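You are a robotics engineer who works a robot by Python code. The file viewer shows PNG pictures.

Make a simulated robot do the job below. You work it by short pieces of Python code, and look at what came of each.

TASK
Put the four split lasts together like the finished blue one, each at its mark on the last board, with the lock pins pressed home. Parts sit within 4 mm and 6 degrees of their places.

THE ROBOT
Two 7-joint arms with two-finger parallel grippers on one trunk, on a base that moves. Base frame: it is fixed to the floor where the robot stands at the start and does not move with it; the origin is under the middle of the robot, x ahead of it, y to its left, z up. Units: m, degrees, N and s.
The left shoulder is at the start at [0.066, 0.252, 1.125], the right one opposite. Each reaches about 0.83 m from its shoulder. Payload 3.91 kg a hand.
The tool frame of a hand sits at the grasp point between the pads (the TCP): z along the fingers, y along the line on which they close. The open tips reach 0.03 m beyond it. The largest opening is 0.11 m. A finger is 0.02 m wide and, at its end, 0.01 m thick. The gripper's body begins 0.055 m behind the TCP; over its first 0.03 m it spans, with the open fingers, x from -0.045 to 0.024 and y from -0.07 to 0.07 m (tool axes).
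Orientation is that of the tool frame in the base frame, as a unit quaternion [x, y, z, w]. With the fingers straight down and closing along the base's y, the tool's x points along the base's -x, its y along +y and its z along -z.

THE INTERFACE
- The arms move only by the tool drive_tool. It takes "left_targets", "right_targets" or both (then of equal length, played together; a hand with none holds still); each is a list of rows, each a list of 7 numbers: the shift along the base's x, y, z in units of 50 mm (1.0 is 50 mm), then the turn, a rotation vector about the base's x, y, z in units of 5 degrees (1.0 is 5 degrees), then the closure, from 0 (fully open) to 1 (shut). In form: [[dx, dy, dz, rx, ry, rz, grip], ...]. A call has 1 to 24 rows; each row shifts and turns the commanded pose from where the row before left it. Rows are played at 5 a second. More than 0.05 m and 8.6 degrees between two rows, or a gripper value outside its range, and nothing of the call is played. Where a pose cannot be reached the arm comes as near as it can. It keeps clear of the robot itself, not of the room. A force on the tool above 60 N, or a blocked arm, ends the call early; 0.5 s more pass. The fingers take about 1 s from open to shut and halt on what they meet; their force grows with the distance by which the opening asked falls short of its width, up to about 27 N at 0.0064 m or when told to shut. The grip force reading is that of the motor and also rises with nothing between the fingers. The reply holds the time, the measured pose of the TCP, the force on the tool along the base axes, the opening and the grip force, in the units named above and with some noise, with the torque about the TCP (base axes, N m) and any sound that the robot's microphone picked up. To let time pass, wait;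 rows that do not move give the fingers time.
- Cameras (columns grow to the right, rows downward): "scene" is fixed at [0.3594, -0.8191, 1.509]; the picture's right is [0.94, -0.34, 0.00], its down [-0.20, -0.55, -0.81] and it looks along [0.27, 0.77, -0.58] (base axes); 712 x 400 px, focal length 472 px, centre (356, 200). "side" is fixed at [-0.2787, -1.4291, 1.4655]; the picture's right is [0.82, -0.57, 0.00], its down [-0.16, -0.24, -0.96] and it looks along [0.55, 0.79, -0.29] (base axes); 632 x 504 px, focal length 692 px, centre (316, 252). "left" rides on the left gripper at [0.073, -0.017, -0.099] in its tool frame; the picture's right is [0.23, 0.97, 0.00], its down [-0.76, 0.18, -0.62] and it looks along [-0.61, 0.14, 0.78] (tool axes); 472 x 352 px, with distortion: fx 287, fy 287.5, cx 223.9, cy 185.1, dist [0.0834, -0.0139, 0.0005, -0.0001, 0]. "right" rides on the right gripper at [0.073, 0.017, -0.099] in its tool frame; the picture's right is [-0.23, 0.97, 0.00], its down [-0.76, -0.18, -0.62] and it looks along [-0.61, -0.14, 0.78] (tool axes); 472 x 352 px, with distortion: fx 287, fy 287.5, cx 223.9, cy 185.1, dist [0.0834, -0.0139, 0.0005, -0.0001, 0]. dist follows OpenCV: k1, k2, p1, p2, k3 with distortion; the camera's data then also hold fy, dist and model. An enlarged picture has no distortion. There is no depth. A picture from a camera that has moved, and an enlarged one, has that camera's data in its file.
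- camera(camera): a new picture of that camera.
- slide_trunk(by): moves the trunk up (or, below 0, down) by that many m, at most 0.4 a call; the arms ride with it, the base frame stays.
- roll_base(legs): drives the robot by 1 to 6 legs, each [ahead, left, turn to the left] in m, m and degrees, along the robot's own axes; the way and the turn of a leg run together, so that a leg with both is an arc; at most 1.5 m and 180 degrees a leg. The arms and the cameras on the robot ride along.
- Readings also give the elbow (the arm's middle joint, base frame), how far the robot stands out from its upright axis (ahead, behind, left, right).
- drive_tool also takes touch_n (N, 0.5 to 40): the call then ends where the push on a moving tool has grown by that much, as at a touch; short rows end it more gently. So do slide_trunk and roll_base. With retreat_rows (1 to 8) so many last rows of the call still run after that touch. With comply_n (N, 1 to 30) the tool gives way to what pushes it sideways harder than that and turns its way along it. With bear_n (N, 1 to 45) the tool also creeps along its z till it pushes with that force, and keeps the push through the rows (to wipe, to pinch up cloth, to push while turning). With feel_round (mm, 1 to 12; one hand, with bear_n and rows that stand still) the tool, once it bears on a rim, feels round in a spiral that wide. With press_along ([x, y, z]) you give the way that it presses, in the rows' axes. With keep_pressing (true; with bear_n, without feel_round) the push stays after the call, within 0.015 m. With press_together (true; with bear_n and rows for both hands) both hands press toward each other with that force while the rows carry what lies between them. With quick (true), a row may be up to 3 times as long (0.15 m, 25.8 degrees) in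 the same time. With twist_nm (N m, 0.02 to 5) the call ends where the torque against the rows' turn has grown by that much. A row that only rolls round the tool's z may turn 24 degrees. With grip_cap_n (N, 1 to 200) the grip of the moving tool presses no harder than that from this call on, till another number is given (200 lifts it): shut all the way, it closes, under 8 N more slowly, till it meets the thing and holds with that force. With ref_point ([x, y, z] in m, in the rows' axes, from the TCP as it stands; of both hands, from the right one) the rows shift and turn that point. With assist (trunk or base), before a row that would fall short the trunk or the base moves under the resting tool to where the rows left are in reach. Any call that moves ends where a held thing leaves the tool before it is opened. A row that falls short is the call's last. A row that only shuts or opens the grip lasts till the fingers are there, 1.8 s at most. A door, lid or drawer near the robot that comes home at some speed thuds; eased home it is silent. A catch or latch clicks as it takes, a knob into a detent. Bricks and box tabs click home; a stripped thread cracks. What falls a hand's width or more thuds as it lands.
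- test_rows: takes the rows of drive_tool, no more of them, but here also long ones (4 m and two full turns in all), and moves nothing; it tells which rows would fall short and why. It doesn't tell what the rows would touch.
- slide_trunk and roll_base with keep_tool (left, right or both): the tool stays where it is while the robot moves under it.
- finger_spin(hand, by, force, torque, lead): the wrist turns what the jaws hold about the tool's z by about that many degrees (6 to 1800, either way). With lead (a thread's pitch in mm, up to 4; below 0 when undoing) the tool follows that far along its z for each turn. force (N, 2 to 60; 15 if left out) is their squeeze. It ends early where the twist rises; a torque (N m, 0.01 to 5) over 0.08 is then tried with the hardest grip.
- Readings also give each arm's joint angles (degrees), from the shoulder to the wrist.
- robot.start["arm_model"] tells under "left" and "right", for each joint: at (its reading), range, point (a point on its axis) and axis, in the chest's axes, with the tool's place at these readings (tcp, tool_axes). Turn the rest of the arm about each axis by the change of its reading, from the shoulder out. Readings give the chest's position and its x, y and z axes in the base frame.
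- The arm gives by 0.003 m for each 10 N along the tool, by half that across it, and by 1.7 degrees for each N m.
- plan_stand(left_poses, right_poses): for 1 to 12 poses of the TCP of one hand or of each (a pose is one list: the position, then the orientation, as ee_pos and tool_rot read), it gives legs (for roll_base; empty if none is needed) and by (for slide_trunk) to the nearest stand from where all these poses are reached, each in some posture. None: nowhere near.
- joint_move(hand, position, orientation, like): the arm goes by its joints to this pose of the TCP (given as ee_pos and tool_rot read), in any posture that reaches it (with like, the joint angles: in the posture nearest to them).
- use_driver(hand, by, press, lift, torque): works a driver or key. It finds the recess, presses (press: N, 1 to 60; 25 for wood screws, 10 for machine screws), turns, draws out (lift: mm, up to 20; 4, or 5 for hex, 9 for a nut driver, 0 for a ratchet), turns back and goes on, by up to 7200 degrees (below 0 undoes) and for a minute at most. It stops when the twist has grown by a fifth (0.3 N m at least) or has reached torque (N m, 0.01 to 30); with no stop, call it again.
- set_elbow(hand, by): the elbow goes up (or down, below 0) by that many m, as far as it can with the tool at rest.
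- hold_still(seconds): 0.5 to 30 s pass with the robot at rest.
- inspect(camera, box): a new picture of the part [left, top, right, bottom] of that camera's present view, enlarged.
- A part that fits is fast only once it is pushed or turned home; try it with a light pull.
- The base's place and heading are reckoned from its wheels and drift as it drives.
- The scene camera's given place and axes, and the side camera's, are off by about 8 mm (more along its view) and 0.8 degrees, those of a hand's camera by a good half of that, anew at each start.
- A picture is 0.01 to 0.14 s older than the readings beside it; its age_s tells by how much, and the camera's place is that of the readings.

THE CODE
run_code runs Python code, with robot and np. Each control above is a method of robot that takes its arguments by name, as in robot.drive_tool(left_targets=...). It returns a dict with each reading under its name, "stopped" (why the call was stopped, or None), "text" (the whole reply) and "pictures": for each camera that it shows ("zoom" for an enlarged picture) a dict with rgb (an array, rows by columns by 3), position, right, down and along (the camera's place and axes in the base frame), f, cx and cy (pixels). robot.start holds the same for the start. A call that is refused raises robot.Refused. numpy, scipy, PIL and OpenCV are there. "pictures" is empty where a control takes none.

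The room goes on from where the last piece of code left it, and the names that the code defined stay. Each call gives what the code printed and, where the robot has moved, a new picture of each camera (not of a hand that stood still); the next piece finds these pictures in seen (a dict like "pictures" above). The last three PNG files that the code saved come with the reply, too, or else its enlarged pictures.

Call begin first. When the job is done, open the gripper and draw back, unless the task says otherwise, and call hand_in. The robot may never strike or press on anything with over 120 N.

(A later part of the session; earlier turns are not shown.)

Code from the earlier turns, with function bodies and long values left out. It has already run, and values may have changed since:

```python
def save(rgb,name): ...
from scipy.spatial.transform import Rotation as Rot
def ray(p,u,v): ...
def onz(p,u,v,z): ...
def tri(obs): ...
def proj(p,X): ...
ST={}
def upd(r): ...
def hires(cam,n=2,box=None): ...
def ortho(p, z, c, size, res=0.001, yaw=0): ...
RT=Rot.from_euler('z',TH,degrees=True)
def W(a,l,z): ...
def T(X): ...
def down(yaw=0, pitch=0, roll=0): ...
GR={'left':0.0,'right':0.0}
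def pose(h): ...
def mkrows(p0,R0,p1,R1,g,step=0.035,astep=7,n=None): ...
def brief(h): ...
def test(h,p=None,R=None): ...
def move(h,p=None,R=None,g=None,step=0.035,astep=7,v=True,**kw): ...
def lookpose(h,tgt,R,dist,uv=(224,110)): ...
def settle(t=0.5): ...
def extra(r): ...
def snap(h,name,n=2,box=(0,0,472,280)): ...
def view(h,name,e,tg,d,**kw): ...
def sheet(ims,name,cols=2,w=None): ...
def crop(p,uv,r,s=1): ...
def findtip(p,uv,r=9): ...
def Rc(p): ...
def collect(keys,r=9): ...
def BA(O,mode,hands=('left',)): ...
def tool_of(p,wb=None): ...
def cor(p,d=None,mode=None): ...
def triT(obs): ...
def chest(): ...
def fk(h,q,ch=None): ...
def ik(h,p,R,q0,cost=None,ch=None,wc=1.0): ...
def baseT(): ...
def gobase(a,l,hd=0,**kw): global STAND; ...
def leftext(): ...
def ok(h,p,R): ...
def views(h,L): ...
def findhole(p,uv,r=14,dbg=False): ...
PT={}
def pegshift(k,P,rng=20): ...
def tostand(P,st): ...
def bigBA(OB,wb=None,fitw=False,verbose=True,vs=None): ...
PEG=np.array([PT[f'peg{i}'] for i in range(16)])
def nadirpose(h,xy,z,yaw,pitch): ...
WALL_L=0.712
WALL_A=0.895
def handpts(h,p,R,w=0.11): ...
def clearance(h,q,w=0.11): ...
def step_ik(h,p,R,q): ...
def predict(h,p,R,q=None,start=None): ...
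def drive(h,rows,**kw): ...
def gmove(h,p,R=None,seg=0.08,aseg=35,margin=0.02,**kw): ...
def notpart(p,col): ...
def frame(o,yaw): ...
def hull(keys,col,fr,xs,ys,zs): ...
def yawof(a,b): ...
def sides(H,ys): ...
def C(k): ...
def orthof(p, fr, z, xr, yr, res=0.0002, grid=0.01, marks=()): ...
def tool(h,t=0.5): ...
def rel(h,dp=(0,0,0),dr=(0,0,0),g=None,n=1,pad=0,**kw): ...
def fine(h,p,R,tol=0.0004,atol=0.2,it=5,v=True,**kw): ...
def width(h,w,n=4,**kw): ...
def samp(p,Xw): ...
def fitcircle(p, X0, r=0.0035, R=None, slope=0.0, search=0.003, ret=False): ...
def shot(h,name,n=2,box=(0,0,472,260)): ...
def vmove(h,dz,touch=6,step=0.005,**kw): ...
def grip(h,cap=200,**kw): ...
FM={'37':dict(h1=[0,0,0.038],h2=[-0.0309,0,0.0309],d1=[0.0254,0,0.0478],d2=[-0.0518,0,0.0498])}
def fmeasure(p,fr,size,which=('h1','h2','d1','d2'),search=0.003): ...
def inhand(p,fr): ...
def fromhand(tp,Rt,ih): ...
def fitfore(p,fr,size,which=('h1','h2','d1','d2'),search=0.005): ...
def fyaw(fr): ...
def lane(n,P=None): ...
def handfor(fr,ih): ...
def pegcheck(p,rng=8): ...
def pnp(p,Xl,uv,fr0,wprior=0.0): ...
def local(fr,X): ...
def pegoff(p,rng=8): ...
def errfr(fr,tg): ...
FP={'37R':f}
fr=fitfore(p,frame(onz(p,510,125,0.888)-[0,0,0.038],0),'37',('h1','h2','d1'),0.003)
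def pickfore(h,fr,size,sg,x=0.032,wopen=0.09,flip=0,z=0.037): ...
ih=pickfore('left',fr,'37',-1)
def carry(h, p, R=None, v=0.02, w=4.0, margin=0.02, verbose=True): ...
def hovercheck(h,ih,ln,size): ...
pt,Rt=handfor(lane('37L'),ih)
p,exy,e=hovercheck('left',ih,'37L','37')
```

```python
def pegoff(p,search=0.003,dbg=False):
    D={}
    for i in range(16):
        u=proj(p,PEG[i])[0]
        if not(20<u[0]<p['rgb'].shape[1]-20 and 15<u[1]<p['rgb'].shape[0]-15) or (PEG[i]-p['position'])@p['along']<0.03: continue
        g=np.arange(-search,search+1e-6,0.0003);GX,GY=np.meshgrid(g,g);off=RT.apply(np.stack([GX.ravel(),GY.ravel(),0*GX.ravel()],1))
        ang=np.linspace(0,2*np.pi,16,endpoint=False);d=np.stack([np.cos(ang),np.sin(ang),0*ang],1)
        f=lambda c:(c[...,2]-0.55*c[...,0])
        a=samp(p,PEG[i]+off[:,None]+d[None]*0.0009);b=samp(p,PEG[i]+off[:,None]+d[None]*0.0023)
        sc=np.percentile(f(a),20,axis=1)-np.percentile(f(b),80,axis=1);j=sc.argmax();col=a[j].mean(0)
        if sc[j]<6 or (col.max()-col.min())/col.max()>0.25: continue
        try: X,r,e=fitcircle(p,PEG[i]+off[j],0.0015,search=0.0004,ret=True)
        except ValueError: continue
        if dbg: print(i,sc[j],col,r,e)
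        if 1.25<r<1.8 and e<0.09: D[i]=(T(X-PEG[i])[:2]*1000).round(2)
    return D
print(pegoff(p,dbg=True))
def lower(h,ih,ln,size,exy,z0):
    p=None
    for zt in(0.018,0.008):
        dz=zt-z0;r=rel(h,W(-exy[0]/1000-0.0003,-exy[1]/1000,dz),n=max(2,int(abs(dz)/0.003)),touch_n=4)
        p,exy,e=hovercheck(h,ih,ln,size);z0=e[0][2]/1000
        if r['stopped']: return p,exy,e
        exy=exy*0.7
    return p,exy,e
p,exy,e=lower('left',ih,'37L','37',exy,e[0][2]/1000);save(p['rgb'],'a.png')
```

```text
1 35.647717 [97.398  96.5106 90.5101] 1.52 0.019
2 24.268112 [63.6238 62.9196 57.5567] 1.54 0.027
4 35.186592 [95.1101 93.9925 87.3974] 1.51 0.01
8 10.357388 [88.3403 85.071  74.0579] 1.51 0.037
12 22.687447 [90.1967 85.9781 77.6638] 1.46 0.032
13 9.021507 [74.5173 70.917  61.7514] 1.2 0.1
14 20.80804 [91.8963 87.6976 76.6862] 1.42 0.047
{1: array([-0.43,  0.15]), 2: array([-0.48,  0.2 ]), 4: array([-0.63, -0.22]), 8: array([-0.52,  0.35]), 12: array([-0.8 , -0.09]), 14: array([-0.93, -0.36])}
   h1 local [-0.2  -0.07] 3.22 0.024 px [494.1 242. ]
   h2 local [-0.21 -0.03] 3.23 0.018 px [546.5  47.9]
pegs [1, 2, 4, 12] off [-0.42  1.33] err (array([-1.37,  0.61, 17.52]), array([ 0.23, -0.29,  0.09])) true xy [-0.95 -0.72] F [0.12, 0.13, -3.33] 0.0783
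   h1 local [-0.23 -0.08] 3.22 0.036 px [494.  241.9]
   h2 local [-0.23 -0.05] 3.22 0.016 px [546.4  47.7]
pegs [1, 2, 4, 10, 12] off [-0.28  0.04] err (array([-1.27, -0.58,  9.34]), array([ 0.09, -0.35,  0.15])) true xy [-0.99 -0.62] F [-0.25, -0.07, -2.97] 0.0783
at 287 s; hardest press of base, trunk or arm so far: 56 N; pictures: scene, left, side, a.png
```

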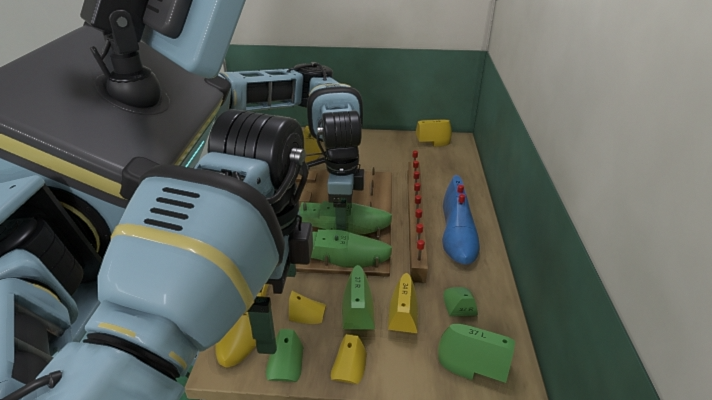

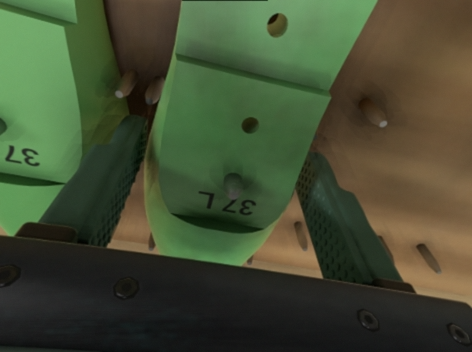

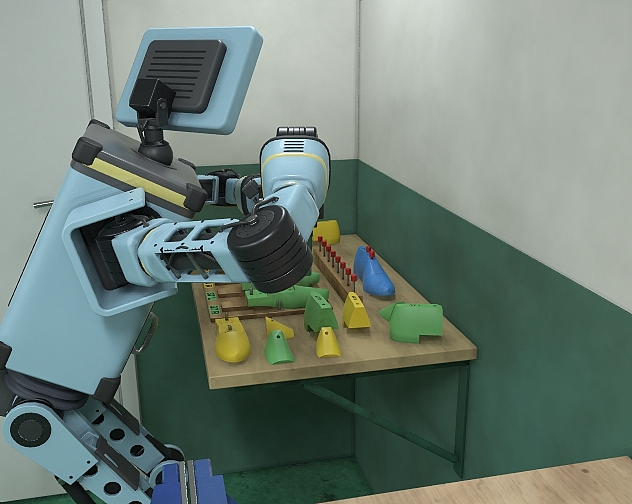

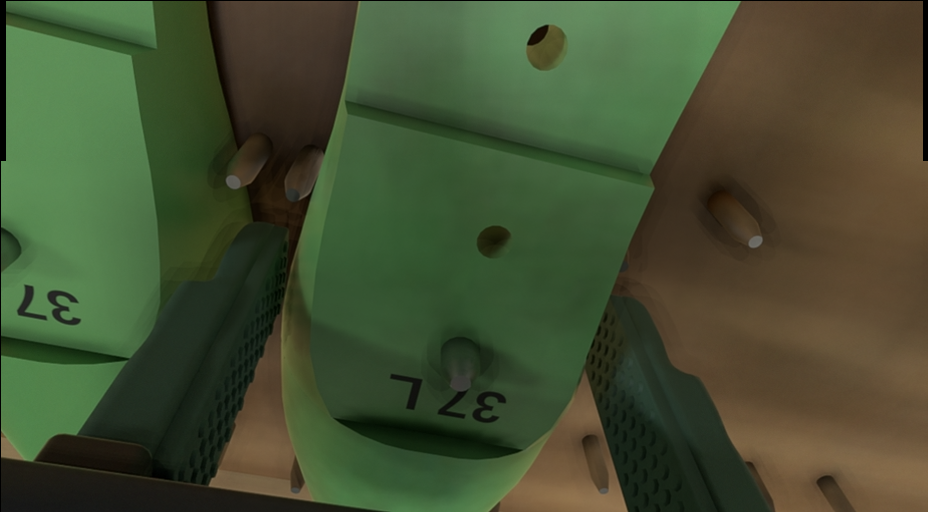

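```python
def setdown(h,z0,dxy=(0,0),wt=3.2,maxextra=0.004):
    r=rel(h,W(dxy[0],dxy[1],-(z0-0.001)),n=max(2,int(z0/0.002)),touch_n=5);settle();print(T(pose(h)[0]),ST[h+'_mean force'])
    for i in range(int(maxextra/0.001)):
        if ST[h+'_mean force'][2]>-0.4*wt: break
        rel(h,(0,0,-0.001),n=1);settle();print(T(pose(h)[0]),ST[h+'_mean force'],ST[h+'_torque'])
setdown('left',e[0][2]/1000,(0.0006,0.0005))
p,exy,e=hovercheck('left',ih,'37L','37')
if ST['left_mean force'][2]>-1.5:
    width('left',0.0828,n=4)
    vmove('left',0.05,touch=5,step=0.004)
    width('left',0.11)
    gmove('left',W(0.53,0.17,1.02),down(0,-15))
    p=shot('left','t');D=pegoff(p);print(D)
    for n in('37R','37L'): FP[n]=fitfore(p,lane(n),'37',search=0.003);print(errfr(FP[n],lane(n)))
save(p['rgb'],'a.png')
```

```text
[0.5573 0.2031 0.9005] [0.33, 0.25, -2.99]
[0.5567 0.2037 0.8995] [-0.02, 0.18, -2.78] [0.03, 0.07, 0.04]
[0.5567 0.2041 0.8985] [-0.28, -0.18, -1.64] [-0.04, 0.07, 0.03]
[0.5567 0.2041 0.8985] [0.12, 0.6, 2.27] [-0.13, 0.12, 0.0]
   h1 local [0.46 0.07] 3.24 0.025 px [493.8 245.4]
   h2 local [0.24 0.12] 3.23 0.027 px [546.4  51.2]
pegs [1, 2, 3, 4] off [-0.32  0.42] err (array([-0.58,  0.85, -0.39]), array([ 0.06, -0.45,  0.17])) true xy [-0.26  0.43] F [-0.03, 0.46, 2.31] 0.0783
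width 0.0822 gf 0.0 F [-0.7, 0.5, -0.6]
left T=[0.5561 0.2039 0.9466] yaw,pitch,roll=0.40,0.25,-0.07 w=0.0822 gf=0.1 F=[0.3, -0.3, 0.4] tq=[0.01, 0.02, 0.01] elb=[0.46  0.491 1.089] q=[106.0, 48.7, -74.9, 127.5, -92.6, 99.5, -102.7]
width 0.1096 gf 0.1 F [0.6, 0.0, -0.4]
left T=[0.5293 0.1681 1.0183] yaw,pitch,roll=-0.13,-14.89,0.09 w=0.1096 gf=0.0 F=[0.3, 0.4, -0.8] tq=[0.01, 0.0, -0.01] elb=[0.489 0.455 1.142] q=[119.5, 40.9, -78.0, 119.4, -67.2, 103.3, -98.0] err=2.6mm 0.21deg
{1: array([0.38, 0.12]), 2: array([0.33, 0.22]), 3: array([0.12, 0.11]), 4: array([0.05, 0.13]), 5: array([-0.  ,  0.25]), 6: array([-0.04,  0.31]), 8: array([0.49, 0.03]), 9: array([0.28, 0.04]), 10: array([0.28, 0.2 ]), 11: array([0.22, 0.29]), 12: array([0.12, 0.3 ]), 15: array([-0.06,  0.51])}
   h1 local [ 0.89 -0.75] 3.19 0.027 px [280.4 205.7]
   h2 local [ 0.91 -0.81] 3.2 0.005 px [293.  120.3]
   d1 local [ 0.8  -0.74] 2.02 0.029 px [268.2 276.4]
   d2 local [ 1.02 -0.66] 2.01 0.01 px [290.8  54.4]
fore at [0.5264 0.1102] yaw -0.15 res [[-0.01, -0.0], [0.0, -0.08], [-0.11, 0.02], [0.11, 0.06]]
(array([ 0.9 , -0.75,  0.  ]), array([ 0.  ,  0.  , -0.03]))
   h1 local [-0.33  0.59] 3.18 0.023 px [518.7 253.3]
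   h2 local [-0.31  0.61] 3.17 0.02 px [536.5 173.7]
   d1 local [-0.44  0.67] 2.0 0.041 px [506.2 319.9]
   d2 local [-0.18  0.35] 2.04 0.03 px [563.6 118.4]
fore at [0.5256 0.2057] yaw 0.08 res [[-0.01, -0.01], [0.0, 0.11], [-0.12, -0.02], [0.13, -0.08]]
(array([-0.32,  0.6 ,  0.  ]), array([0.  , 0.  , 0.19]))
at 299 s; hardest press of base, trunk or arm so far: 56 N; pictures: scene, left, side, a.png
```

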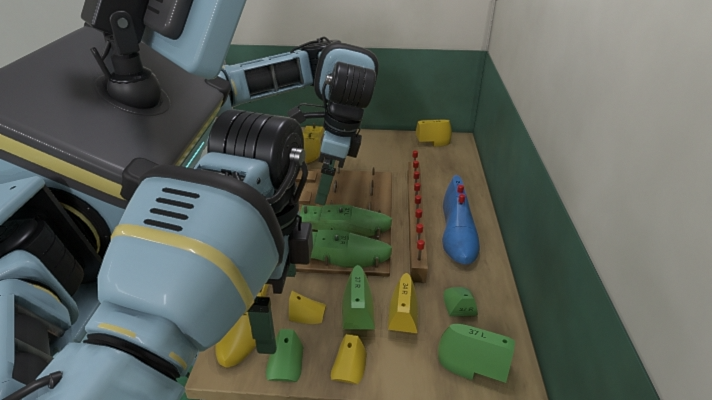

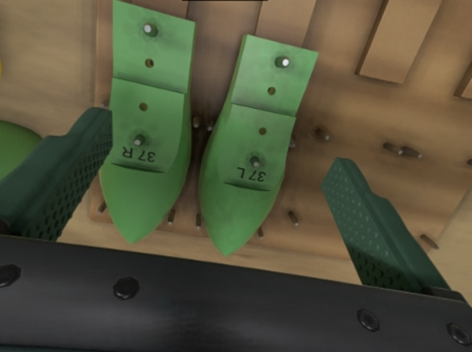

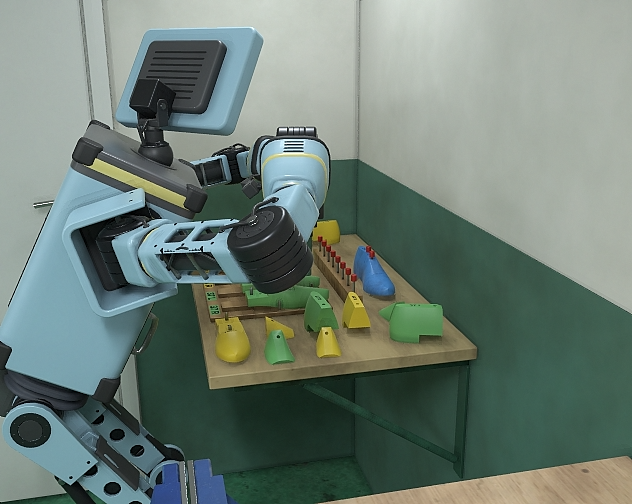

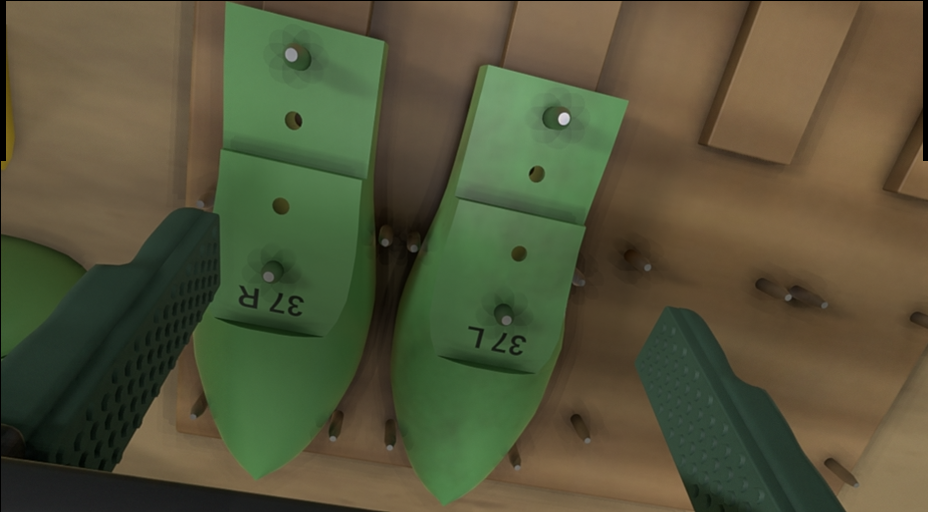

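```python
def clearance(h,q,w=0.11):
    p,R,pts=fk(h,q);P=T(pts);out={}
    sph=[('elbow',P[3],0.07),('fore',(P[3]+P[5])/2,0.068),('fore2',0.2*P[3]+0.8*P[5],0.06),('wrist',P[5],0.055),('wr2',P[6],0.05)]
    for n,c,r in sph: out[n]=min(WALL_L-(0.02 if c[0]<0.2 else 0)-c[1],WALL_A-c[0],(c[2]-0.95) if c[0]>0.28 and c[1]>-0.28 else 1,np.linalg.norm(c-[0.0,0.70,1.0])-0.09)-r
    H=handpts(h,p,R,w);out['hand']=min((WALL_L-H[:,1]).min(),(WALL_A-H[:,0]).min())+0.012
    k=min(out,key=out.get);return out[k],k
FM['34']={k:list(np.array(v)*[0.909,1,1]) for k,v in FM['37'].items()}
FM['34']['h1'][2]=0.0346;FM['34']['h2'][2]=0.0281;FM['34']['d1'][2]=0.0444;FM['34']['d2'][2]=0.047
fr=frame([*PT['F34L.h1'][:2],0.85],yawof(PT['F34L.h2'],PT['F34L.h1']));print(fyaw(fr))
for k in('L17','L13','L12'): fitfore(C(k),fr,'34',search=0.002)
gmove('left',W(0.55,0.40,1.02),down(88))
pg=fr[0]+fr[1].apply([0.029,0,0.037])
for z in(0.1,0.0):
    (c,q)=predict('left',pg+[0,0,z],down(88.6));print(c,q,T(fk('left',q)[2])[3],ok('left',pg+[0,0,z],down(88.6)))
```

```text
-91.3041185222931
   h1 local [0.08 1.46] 3.17 0.026 px [1217.2  358.5]
   h2 local [0.12 1.5 ] 3.17 0.021 px [1162.1  441.8]
   d1 local [-0.15  1.21] 1.99 0.02 px [1280.8  283.1]
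   d2 local [0.52 2.28] 1.96 0.016 px [1169.3  520.1]
fore at [0.427  0.6015] yaw -92.06 res [[0.02, 0.07], [-0.31, 0.03], [0.08, 0.28], [0.21, -0.38]]
   h1 local [-0.21 -0.11] 3.06 0.055 px [467.4 276.2]
   h2 local [-0.29 -0.09] 3.08 0.054 px [446.5 307.6]
   d1 local [-0.45 -0.26] 2.03 0.046 px [487.6 251.1]
   d2 local [0.3  0.28] 1.85 0.052 px [432.6 348.9]
fore at [0.4255 0.6018] yaw -91.69 res [[0.02, 0.05], [-0.14, 0.13], [0.03, 0.28], [0.09, -0.46]]
   h1 local [0.18 0.16] 2.93 0.068 px [571.4 425.6]
   h2 local [-0.02  0.13] 3.01 0.097 px [535.8 435.4]
   d1 local [-0.07  0.04] 2.02 0.12 px [604.3 421.8]
   d2 local [0.65 1.25] 2.0 0.072 px [515.8 464.1]
fore at [0.4258 0.6015] yaw -92.12 res [[-0.05, 0.0], [-0.48, 0.22], [0.17, 0.25], [0.35, -0.47]]
left T=[0.551  0.4021 1.0202] yaw,pitch,roll=87.80,0.16,0.03 w=0.1096 gf=0.1 F=[-0.9, 0.1, -1.1] tq=[0.02, -0.01, 0.02] elb=[0.313 0.582 1.14 ] q=[118.0, 78.8, -75.6, 121.0, -82.2, 102.8, -49.6] err=2.3mm 0.25deg
(np.float64(0.03329143745002955), 'elbow') [115.2411 112.5401 -79.9104 118.9951 -85.3178  96.7074 -85.1422] [0.1186 0.5762 1.1386] True
(np.float64(0.021920727223876654), 'wr2') [106.0147 111.8204 -92.0334 118.8366 -92.3906  76.957  -84.7301] [0.1244 0.5776 1.1475] True
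at 304 s; hardest press of base, trunk or arm so far: 56 N; pictures: scene, left, side
```

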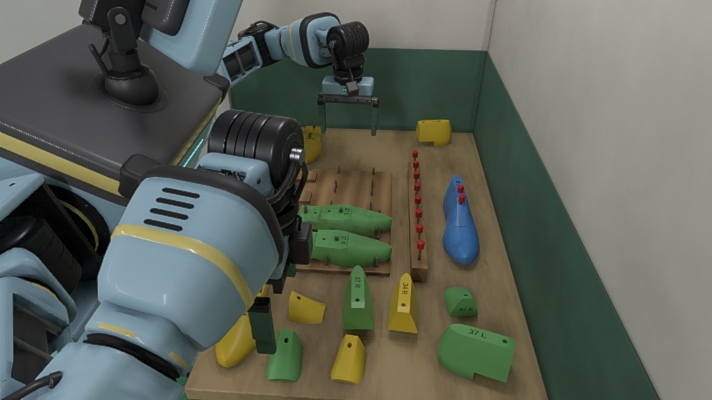

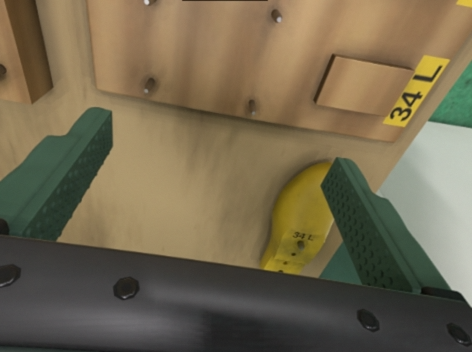

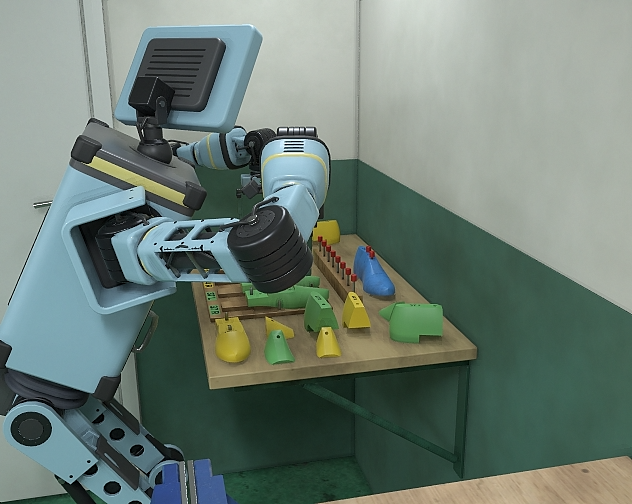

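```python
def clearance(h,q,w=0.11):
    p,R,pts=fk(h,q);P=T(pts);out={}
    sph=[('elbow',P[3],0.07),('fore',(P[3]+P[5])/2,0.068),('fore2',0.2*P[3]+0.8*P[5],0.06),('wrist',P[5],0.055),('wr2',P[6],0.05)]
    for n,c,r in sph: out[n]=min(WALL_L-(0.02 if c[0]<0.2 else 0)-c[1],WALL_A-c[0],(c[2]-0.93) if c[0]>0.28 and c[1]>-0.28 else 1,np.linalg.norm(c-[0.0,0.70,1.0])-0.09)-r
    H=handpts(h,p,R,w);out['hand']=min((WALL_L-H[:,1]).min(),(WALL_A-H[:,0]).min())+0.012
    k=min(out,key=out.get);return out[k],k
gmove('left',pg+[0,0,0.10],down(88.4),seg=0.05,step=0.02)
p=shot('left','L19');save(p['rgb'],'a.png')
f=fitfore(p,fr,'34',search=0.003)
for n in FM['34']:
    obs=[]
    for k in('L17','L13','L19','L12','L16'):
        q=C(k);X0=fr[0]+fr[1].apply(FM['34'][n]);u=proj(q,X0)[0]
        if not(15<u[0]<q['rgb'].shape[1]-15 and 15<u[1]<q['rgb'].shape[0]-15): continue
        X,r,e=fitcircle(q,X0,0.0032 if n[0]=='h' else 0.002,ret=True)
        if e<0.06: obs.append((k,*proj(q,X)[0]))
    X,e=triT(obs);print(n,local(f,W(*X)),e)
print(ST['stands out'],clearance('left',ST['left_joint angles']))
```

```text
left T=[0.426  0.5729 0.9873] yaw,pitch,roll=88.47,-0.32,-0.07 w=0.1096 gf=0.0 F=[0.6, 0.4, 0.0] tq=[-0.02, 0.0, 0.02] elb=[0.119 0.579 1.129] q=[118.5, 112.2, -80.8, 119.1, -85.1, 98.6, -84.8] err=1.1mm 0.33deg
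   h1 local [-0.09  1.63] 3.18 0.026 px [429.4 260.3]
   h2 local [-0.2   1.69] 3.17 0.026 px [415.8 310.7]
   d1 local [-0.27  1.55] 1.98 0.019 px [443.  215.7]
   d2 local [0.57 1.8 ] 1.93 0.026 px [405.2 372.1]
fore at [0.4272 0.6016] yaw -91.5 res [[0.01, 0.09], [-0.03, 0.21], [0.01, 0.27], [0.01, -0.57]]
h1 [ 0.0004 -0.0005  0.0353] [0.76, 0.98, 0.6, 0.5]
h2 [-0.0276 -0.0005  0.0289] [0.8, 0.99, 0.59, 0.53]
d1 [ 0.0236 -0.0005  0.0452] [0.71, 0.99, 0.63, 0.48]
d2 [-0.0473 -0.0006  0.0464] [0.49, 1.0, 0.6]
[0.405, 0.295, 0.637, 0.585] (np.float64(0.044795314233883776), 'elbow')
at 310 s; hardest press of base, trunk or arm so far: 56 N; pictures: scene, left, side, a.png
```

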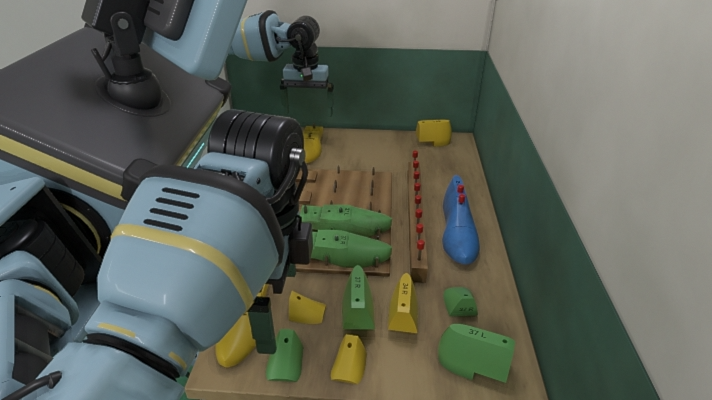

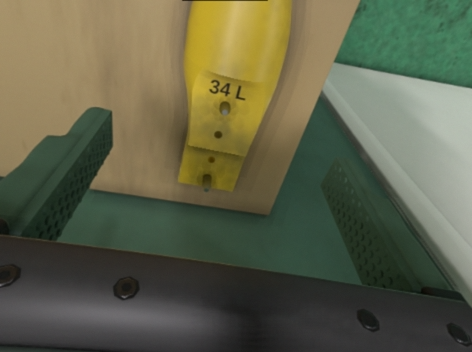

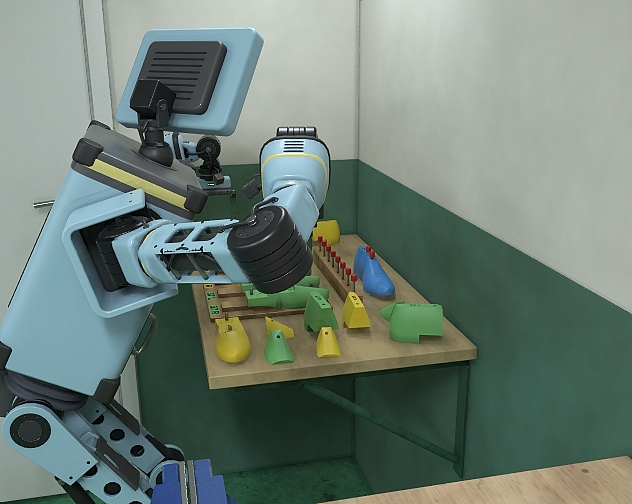

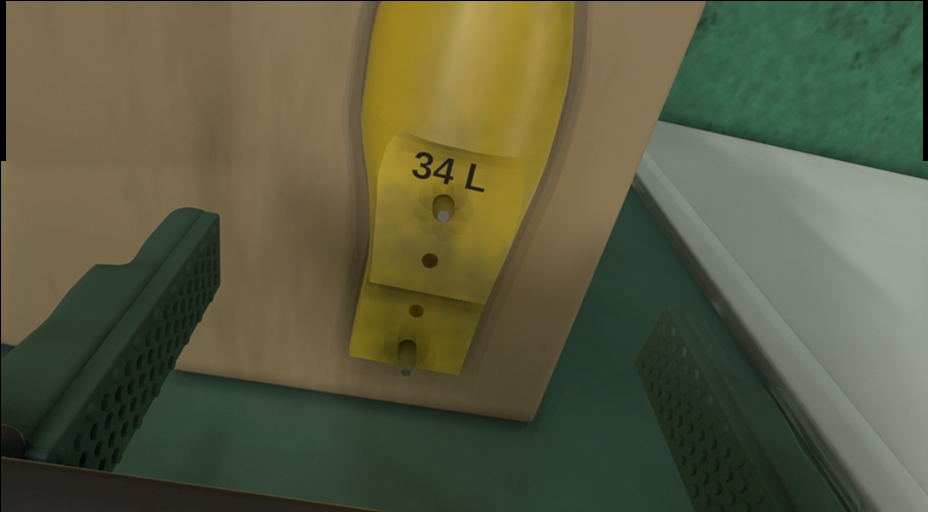

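```python
FM['34']=dict(h1=[0,0,0.0346],h2=[-0.0280,0,0.0282],d1=[0.0232,0,0.0445],d2=[-0.0476,0,0.0457])
def pickfore(h,fr,size,sg,x=0.032,wopen=0.09,flip=0,z=0.037):
    pg=fr[0]+fr[1].apply([x,sg*0.002,z]);Rg=down(fyaw(fr)+flip)
    assert ok(h,pg,Rg)
    width(h,wopen,grip_cap_n=200)
    gmove(h,pg+[0,0,0.055],Rg,step=0.02);fine(h,pg+[0,0,0.055],Rg,tol=0.001,it=2)
    r=vmove(h,-0.055,touch=5)
    if r['stopped']: raise RuntimeError('touch')
    fine(h,pg,Rg,tol=0.0012,it=1,touch_n=5)
    grip(h)
    wh=('h1','d1') if flip else ('h1','h2')
    p1=shot(h,'g1');fr=fitfore(p1,fr,size,wh,0.0025);ih=inhand(p1,fr)
    rel(h,(0,0,0.024),n=8);p2=shot(h,'g2');print(ST[h+'_mean force'],ST[h+'_torque'],ST[h+'_gripper_width'])
    fmeasure(p2,fromhand(p2['tp'],p2['Rt'],ih),size,wh,0.002);sheet([p1,p2],'a.png')
    return ih
ih=pickfore('left',f,'34',-1,x=0.030,wopen=0.084,flip=180,z=0.036)
```

```text
width 0.084 gf 0.0 F [-1.0, 0.7, -0.5]
left T=[0.4222 0.5726 0.9403] yaw,pitch,roll=88.47,0.22,0.13 w=0.084 gf=0.2 F=[-0.9, 0.0, -0.7] tq=[0.01, -0.01, -0.03] elb=[0.117 0.576 1.132] q=[115.0, 113.4, -86.9, 120.3, -89.0, 90.1, -85.2] err=2.5mm 0.26deg
fine it=2 err [ 0.26 -0.32  0.75] [-0.22  0.36 -0.15] F [0.0, -0.3, -0.18]
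left T=[0.4222 0.5719 0.886 ] yaw,pitch,roll=88.47,0.26,-0.44 w=0.084 gf=0.0 F=[-0.7, 0.2, 0.4] tq=[0.02, -0.01, -0.01] elb=[0.116 0.577 1.129] q=[112.0, 112.9, -94.8, 120.0, -93.5, 79.5, -84.7]
fine it=1 err [-0.08  0.27 -0.34] [ 0.06 -0.11  0.3 ] F [0.39, 0.04, 0.02]
width 0.0719 gf 27.4 F [0.17, -0.05, -0.06] tq [-0.01, -0.01, 0.01]
   h1 local [-0.96 -0.8 ] 3.21 0.032 px [414.4 457.7]
   d1 local [-0.86 -0.84] 2.0 0.013 px [433.4 420.4]
fore at [0.4264 0.6026] yaw -91.59 res [[0.0, 0.05], [-0.0, -0.05]]
[-0.13, 0.04, -2.84] [0.01, -0.01, -0.01] 0.0719
   h1 local [-0.03 -0.  ] 3.2 0.039 px [414.5 457.6]
   d1 local [0.02 0.  ] 2.04 0.031 px [433.3 420.5]
at 324 s; hardest press of base, trunk or arm so far: 56 N; pictures: scene, left, side, a.png
```

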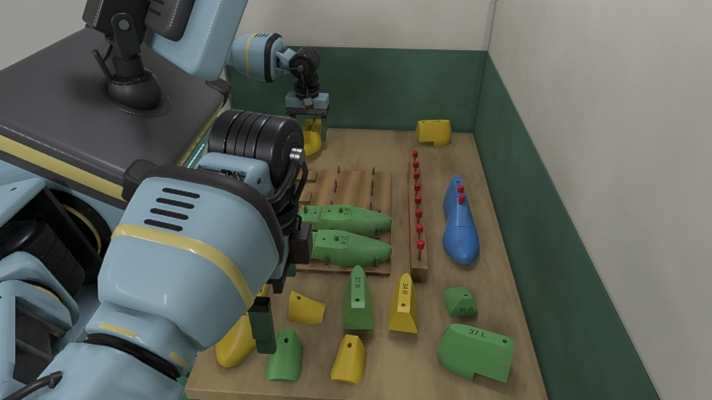

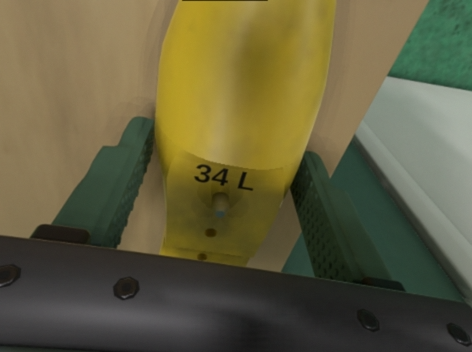

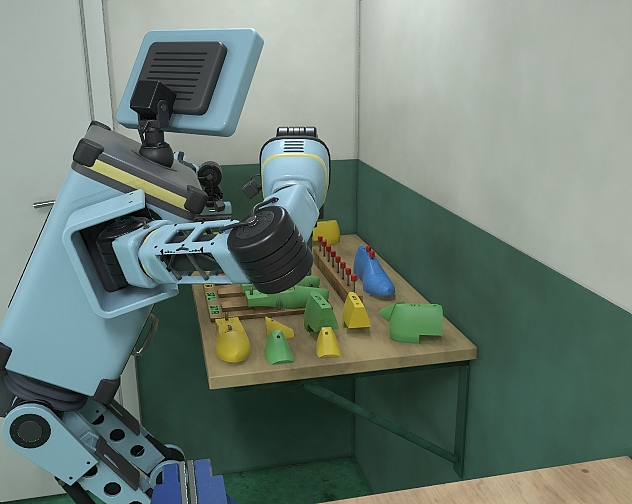

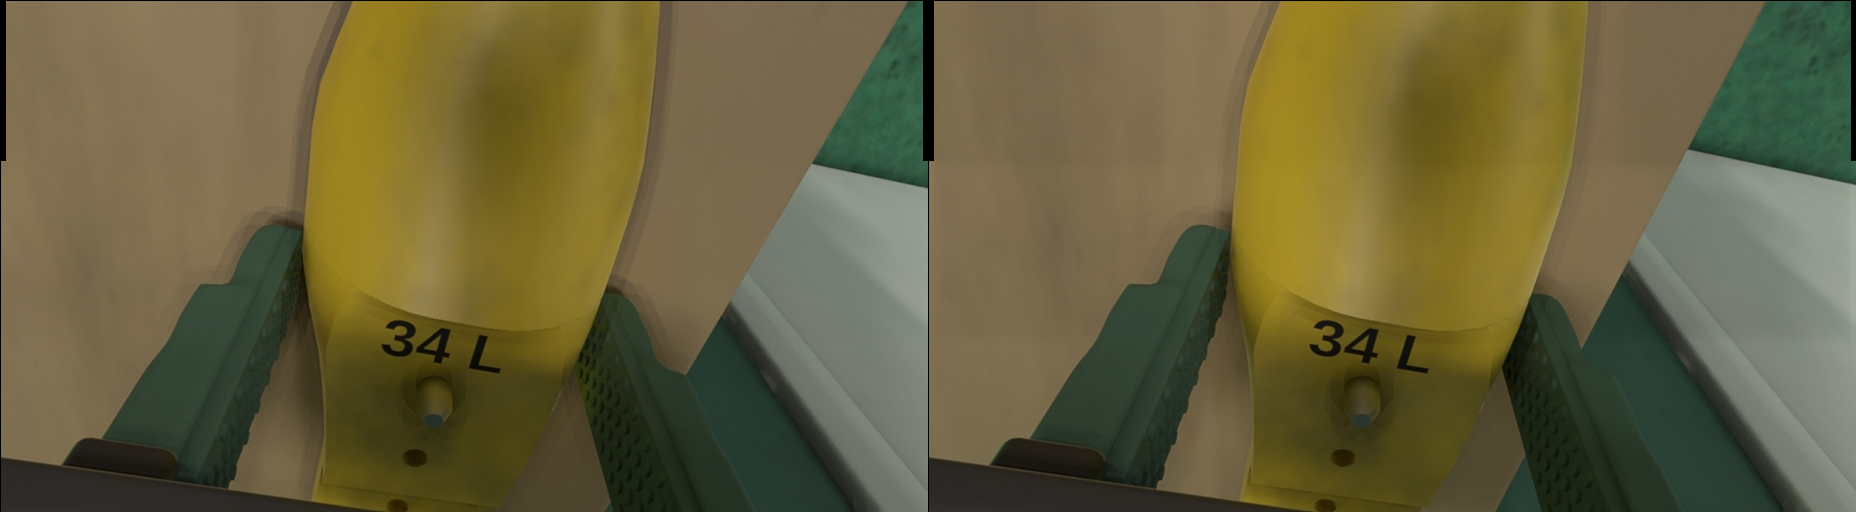

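```python
FW=('h1','d1')
def hovercheck(h,ih,ln,size):
    p=shot(h,'t');D=pegoff(p);f=fromhand(p['tp'],p['Rt'],ih);fmeasure(p,f,size,FW,0.002)
    off=np.median(np.array(list(D.values())),0) if D else np.zeros(2)
    e=errfr(f,lane(ln));print('pegs',list(D),'off',off.round(2),'err',e,'true xy',(e[0][:2]-off).round(2),'F',ST[h+'_mean force'],ST[h+'_gripper_width'])
    return p,e[0][:2]-off,e
p,R=pose('left');carry('left',p+[0,0,0.055])
pt,Rt=handfor(lane('34L'),ih)
carry('left',W(0.52,0.46,0.965),down(110))
carry('left',pt+[0,0,0.065],Rt)
carry('left',pt+[0,0,0.035],Rt);fine('left',pt+[0,0,0.035],Rt,tol=0.0008,it=2)
p,exy,e=hovercheck('left',ih,'34L','34');save(p['rgb'],'a.png')
if np.abs(exy).max()<2.5:
    p,exy,e=lower('left',ih,'34L','34',exy,e[0][2]/1000);save(p['rgb'],'b.png')
```

```text
left T=[0.4257 0.5706 0.9646] yaw,pitch,roll=88.06,-0.03,0.16 w=0.0719 gf=26.8 F=[0.0, -0.2, -2.7] tq=[-0.01, 0.0, -0.01] elb=[0.117 0.576 1.132] q=[115.3, 112.8, -82.4, 119.8, -86.4, 94.2, -85.2] err=1.6
left T=[0.5191 0.4614 0.9661] yaw,pitch,roll=110.19,-0.17,0.16 w=0.0719 gf=27.3 F=[-0.5, 0.5, -2.5] tq=[-0.01, 0.01, 0.02] elb=[0.244 0.595 1.126] q=[114.3, 91.2, -79.8, 122.6, -86.3, 95.4, -38.7] err=2.0
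left T=[0.5466 0.393  0.9648] yaw,pitch,roll=179.57,0.22,0.05 w=0.0719 gf=26.8 F=[-0.1, 0.0, -2.4] tq=[0.01, -0.01, 0.0] elb=[0.307 0.585 1.122] q=[110.6, 79.9, -77.0, 124.4, -87.5, 95.8, 43.5] err=1.6
left T=[0.5463 0.3932 0.9326] yaw,pitch,roll=179.93,0.14,0.49 w=0.0719 gf=26.3 F=[-0.5, -0.5, -2.7] tq=[0.01, 0.01, 0.03] elb=[0.304 0.583 1.118] q=[106.8, 80.4, -78.7, 124.6, -90.8, 91.2, 43.5] err=0.9
fine it=2 err [ 1.81 -0.22  1.16] [-0.16  0.24  0.05] F [-0.03, -0.36, -2.28]
   h1 local [-0.02 -0.02] 3.19 0.02 px [414.5 457.6]
   d1 local [0.03 0.04] 2.0 0.034 px [433.2 420.4]
pegs [4, 13] off [ 0.18 -0.03] err (array([-1.61,  0.23, 33.77]), array([ 0.16, -0.24, -0.06])) true xy [-1.8   0.26] F [0.03, 0.12, -2.51] 0.0719
   h1 local [ 0.   -0.01] 3.2 0.036 px [414.5 457.5]
   d1 local [0.01 0.03] 2.01 0.016 px [433.2 420.5]
pegs [4, 7, 13, 14] off [0.74 0.5 ] err (array([ 1.82,  0.12, 18.34]), array([ 0.21, -0.28, -0.13])) true xy [ 1.08 -0.38] F [0.09, -0.04, -2.61] 0.0719
   h1 local [ 0.01 -0.01] 3.2 0.032 px [414.5 457.5]
   d1 local [-0.    0.03] 2.01 0.016 px [433.2 420.6]
pegs [4, 7, 13, 14] off [-0.06 -0.26] err (array([-0.37,  0.42,  9.05]), array([ 0.15, -0.26, -0.14])) true xy [-0.3   0.68] F [0.17, -0.04, -2.77] 0.0719
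at 342 s; hardest press of base, trunk or arm so far: 56 N; pictures: scene, left, side, a.png, b.png
```

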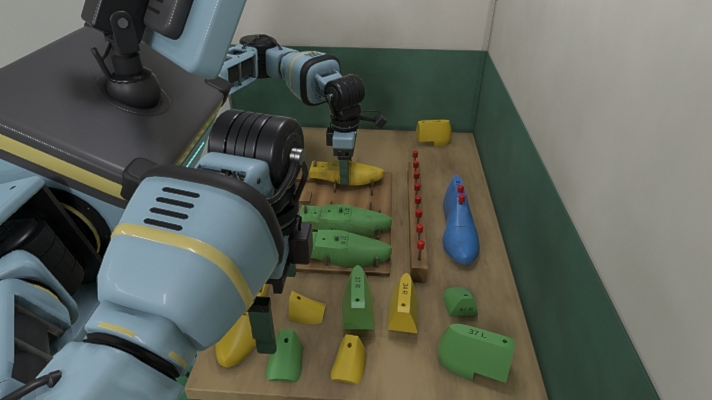

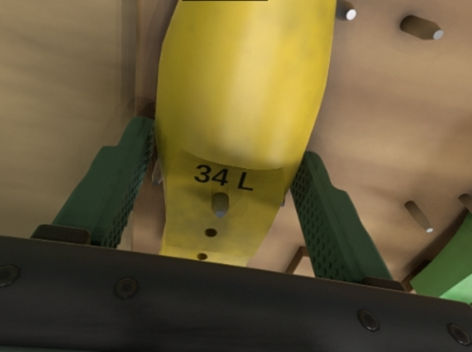

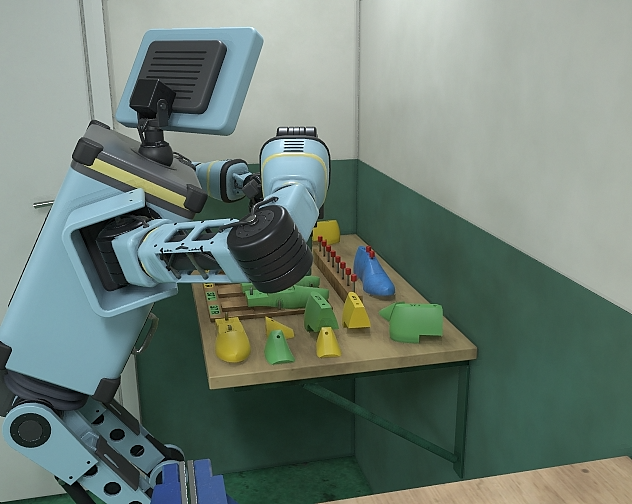

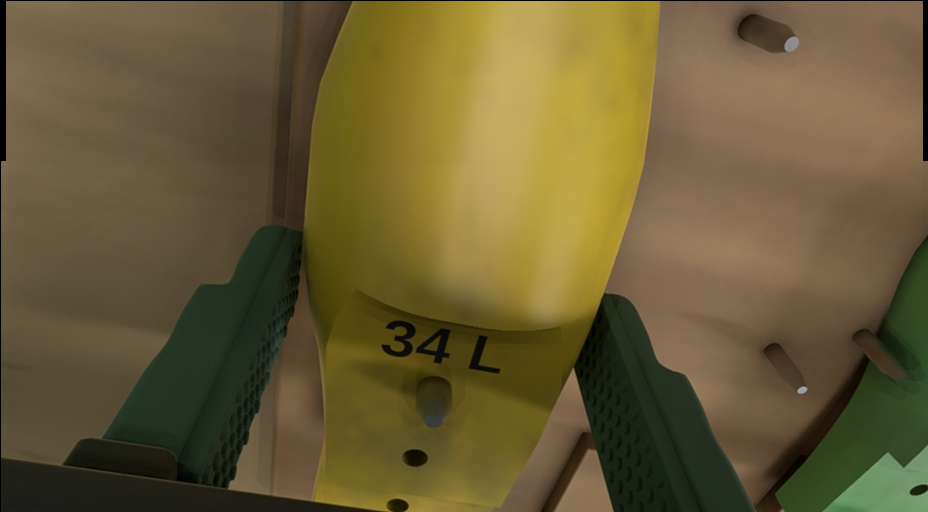

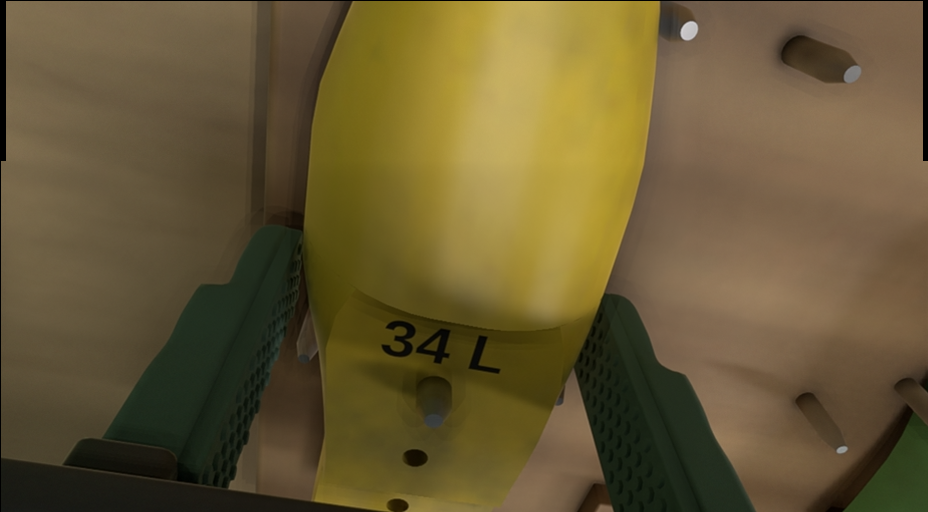

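```python
setdown('left',e[0][2]/1000,(0.0002,-0.0003),wt=2.6)
p,exy,e=hovercheck('left',ih,'34L','34')
assert ST['left_mean force'][2]>-1.5
width('left',0.08,n=4)
vmove('left',0.05,touch=5,step=0.004)
width('left',0.11)
gmove('left',W(0.50,0.37,1.0),down(180,-5))
p=shot('left','t');D=pegoff(p);print(D)
FP['34L']=fitfore(p,lane('34L'),'34',search=0.003);print(errfr(FP['34L'],lane('34L')))
save(p['rgb'],'a.png')
```

```text
[0.5445 0.3926 0.8979] [-0.13, -0.73, -2.53]
[0.5445 0.3925 0.8974] [0.34, -0.34, -1.48] [-0.01, 0.05, -0.02]
[0.5462 0.3918 0.8977] [-0.15, 0.5, -0.73] [-0.03, 0.06, -0.02]
   h1 local [-0.1  -0.05] 3.22 0.024 px [414.6 457.8]
   d1 local [0.19 0.  ] 2.02 0.017 px [433.5 420. ]
pegs [4, 6, 7, 13, 14] off [1.33 0.64] err (array([ 1.12, -0.06, -1.42]), array([ 0.08, -0.19, -0.11])) true xy [-0.21 -0.7 ] F [0.03, -0.09, -0.23] 0.0719
width 0.08 gf 0.0 F [0.8, 0.5, -0.2]
left T=[0.5463 0.3922 0.9469] yaw,pitch,roll=179.46,-0.02,0.11 w=0.08 gf=0.0 F=[-0.5, 1.0, 0.5] tq=[-0.02, -0.04, -0.02] elb=[0.304 0.583 1.118] q=[106.5, 80.2, -75.8, 124.8, -89.7, 93.5, 43.4]
width 0.1097 gf 0.0 F [0.1, -0.1, -0.2]
left T=[0.4994 0.37   0.9997] yaw,pitch,roll=-179.52,-4.99,-0.14 w=0.1097 gf=0.1 F=[-0.4, -0.1, -0.3] tq=[-0.05, 0.02, 0.0] elb=[0.276 0.589 1.131] q=[111.4, 85.5, -69.3, 137.4, -83.6, 97.2, 52.0] err=0.7mm 0.52deg
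{3: array([1.2 , 0.13]), 4: array([ 1.15, -0.02]), 5: array([ 1.06, -0.12]), 6: array([ 1.02, -0.29]), 7: array([ 0.98, -0.34])}
   h1 local [ 2.1  -0.59] 3.2 0.004 px [386.2 144.9]
   h2 local [ 2.05 -0.63] 3.19 0.033 px [374.1 215.9]
   d1 local [ 2.1  -0.55] 2.04 0.014 px [397.5  76.1]
   d2 local [ 2.15 -0.63] 1.96 0.045 px [361.3 282.4]
fore at [0.5169 0.3932] yaw -0.04 res [[-0.0, -0.0], [-0.05, -0.01], [-0.0, 0.0], [0.05, 0.01]]
(array([ 2.1 , -0.59,  0.  ]), array([0.  , 0.  , 0.07]))
at 353 s; hardest press of base, trunk or arm so far: 56 N; pictures: scene, left, side, a.png
```

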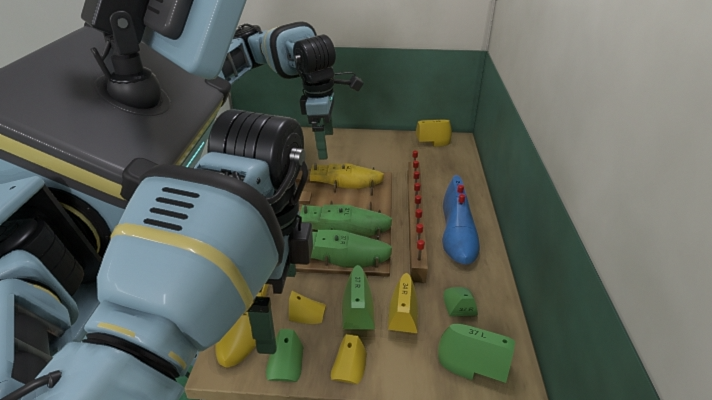

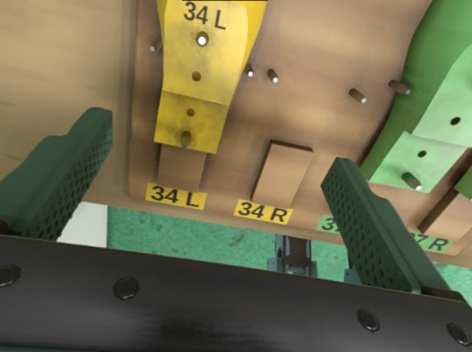

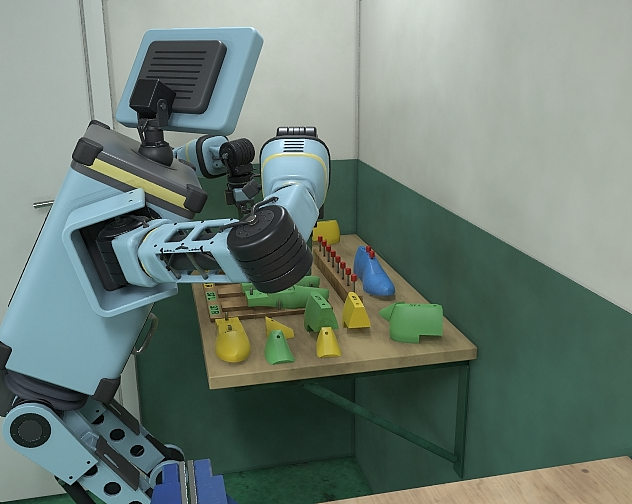

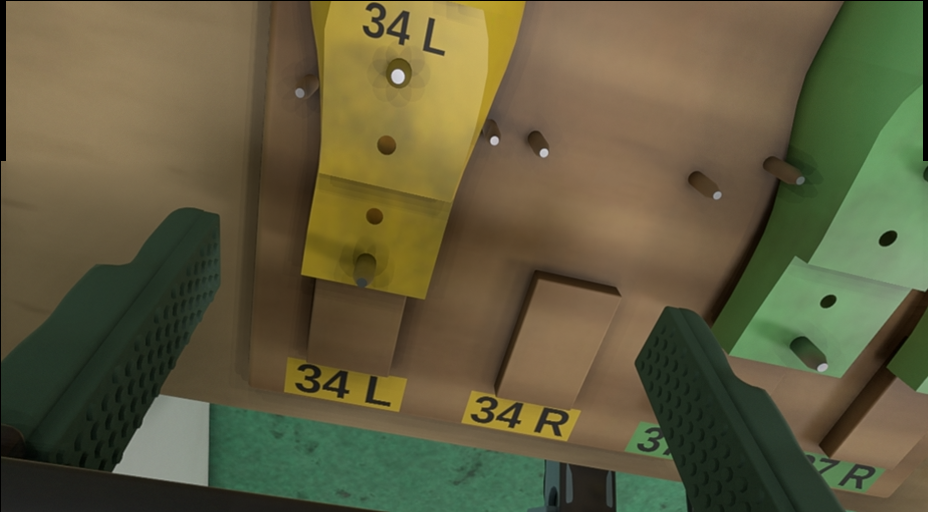

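```python
print('front bottom L',triT([('L14',440,270),('L11',1360-928,272),('L17',104,857-710),('L10',247,299)]))
print('front bottom R',triT([('L14',511,288),('L11',1391-928,325),('L17',149,1051-710),('L10',266,344)]))
print('front top L',triT([('L14',457,313),('L17',8,929-710),('L12',159,107)]))
print('rear top',triT([('L14',431,420),('L11',1256-928,382)]))
def chestat(a,l,hd,dz=0):
    b=baseT();cp,cR=chest();Rz=Rot.from_euler('z',hd-b[2],degrees=True)
    return W(a,l,0)+Rz.apply(cp-W(b[0],b[1],0))+[0,0,dz],Rz*cR
def clear_at(h,q,ch):
    old=(ST['chest position'],ST['chest axes']);ST['chest position']=ch[0];ST['chest axes']=ch[1].as_matrix().T
    try: return clearance(h,q)
    finally: ST['chest position'],ST['chest axes']=old
for b in[(0.24,0.0,0),(0.24,0.06,0),(0.26,0.1,0),(0.24,0.14,0)]:
    ch=chestat(*b)
    for q0 in([105,50,-76,60,-95,90,-165.],[105,50,-76,60,85,-90,0.]):
        q,e,ea,P=ik('left',W(0.792,0.63,0.888),down(0),np.array(q0),ch=ch)
        print(b,q.round(0),round(e,1),round(ea,1),P[3].round(3),clear_at('left',q,ch))
```

```text
front bottom L (array([0.7381, 0.6048, 0.8697]), [0.78, 0.68, 0.84, 1.26])
front bottom R (array([0.7304, 0.6546, 0.867 ]), [0.72, 0.75, 0.82, 0.46])
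front top L (array([0.7289, 0.618 , 0.9286]), [8.54, 2.29, 10.19])
rear top (array([0.8249, 0.6448, 0.9141]), [2.04, 2.04])
(0.24, 0.0, 0) [ 126.   66. -113.   67.  -90.   73. -169.] 20.1 13.9 [0.468 0.548 1.137] (np.float64(0.04006116718279616), 'hand')
(0.24, 0.0, 0) [106.  59. -76.  45.  83. -88. -14.] 0.0 0.0 [0.502 0.525 1.091] (np.float64(0.024000089280187254), 'hand')
(0.24, 0.06, 0) [ 120.   65. -103.   71.  -90.   79. -169.] 10.2 7.0 [0.475 0.604 1.125] (np.float64(0.033219239041831536), 'hand')
(0.24, 0.06, 0) [104.  62. -76.  62.  84. -89.  -1.] 0.0 0.0 [0.485 0.596 1.089] (np.float64(0.0239999881660785), 'hand')
(0.26, 0.1, 0) [ 115.   67.  -95.   77.  -90.   83. -169.] 1.7 1.2 [0.485 0.65  1.116] (np.float64(-0.007616881128098607), 'elbow')
(0.26, 0.1, 0) [102.  67. -76.  76.  84. -88.   9.] 0.0 0.0 [0.484 0.648 1.09 ] (np.float64(-0.006007741995390614), 'elbow')
(0.24, 0.14, 0) [ 103.   62.  -77.   77.  -97.   89. -166.] 0.0 0.0 [0.487 0.674 1.086] (np.float64(-0.03249957853333002), 'elbow')
(0.24, 0.14, 0) [103.  62. -76.  77.  83. -89.  14.] 0.0 0.0 [0.487 0.674 1.086] (np.float64(-0.032426043994373266), 'elbow')
at 353 s; hardest press of base, trunk or arm so far: 56 N; pictures: none, as the robot has not moved
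```

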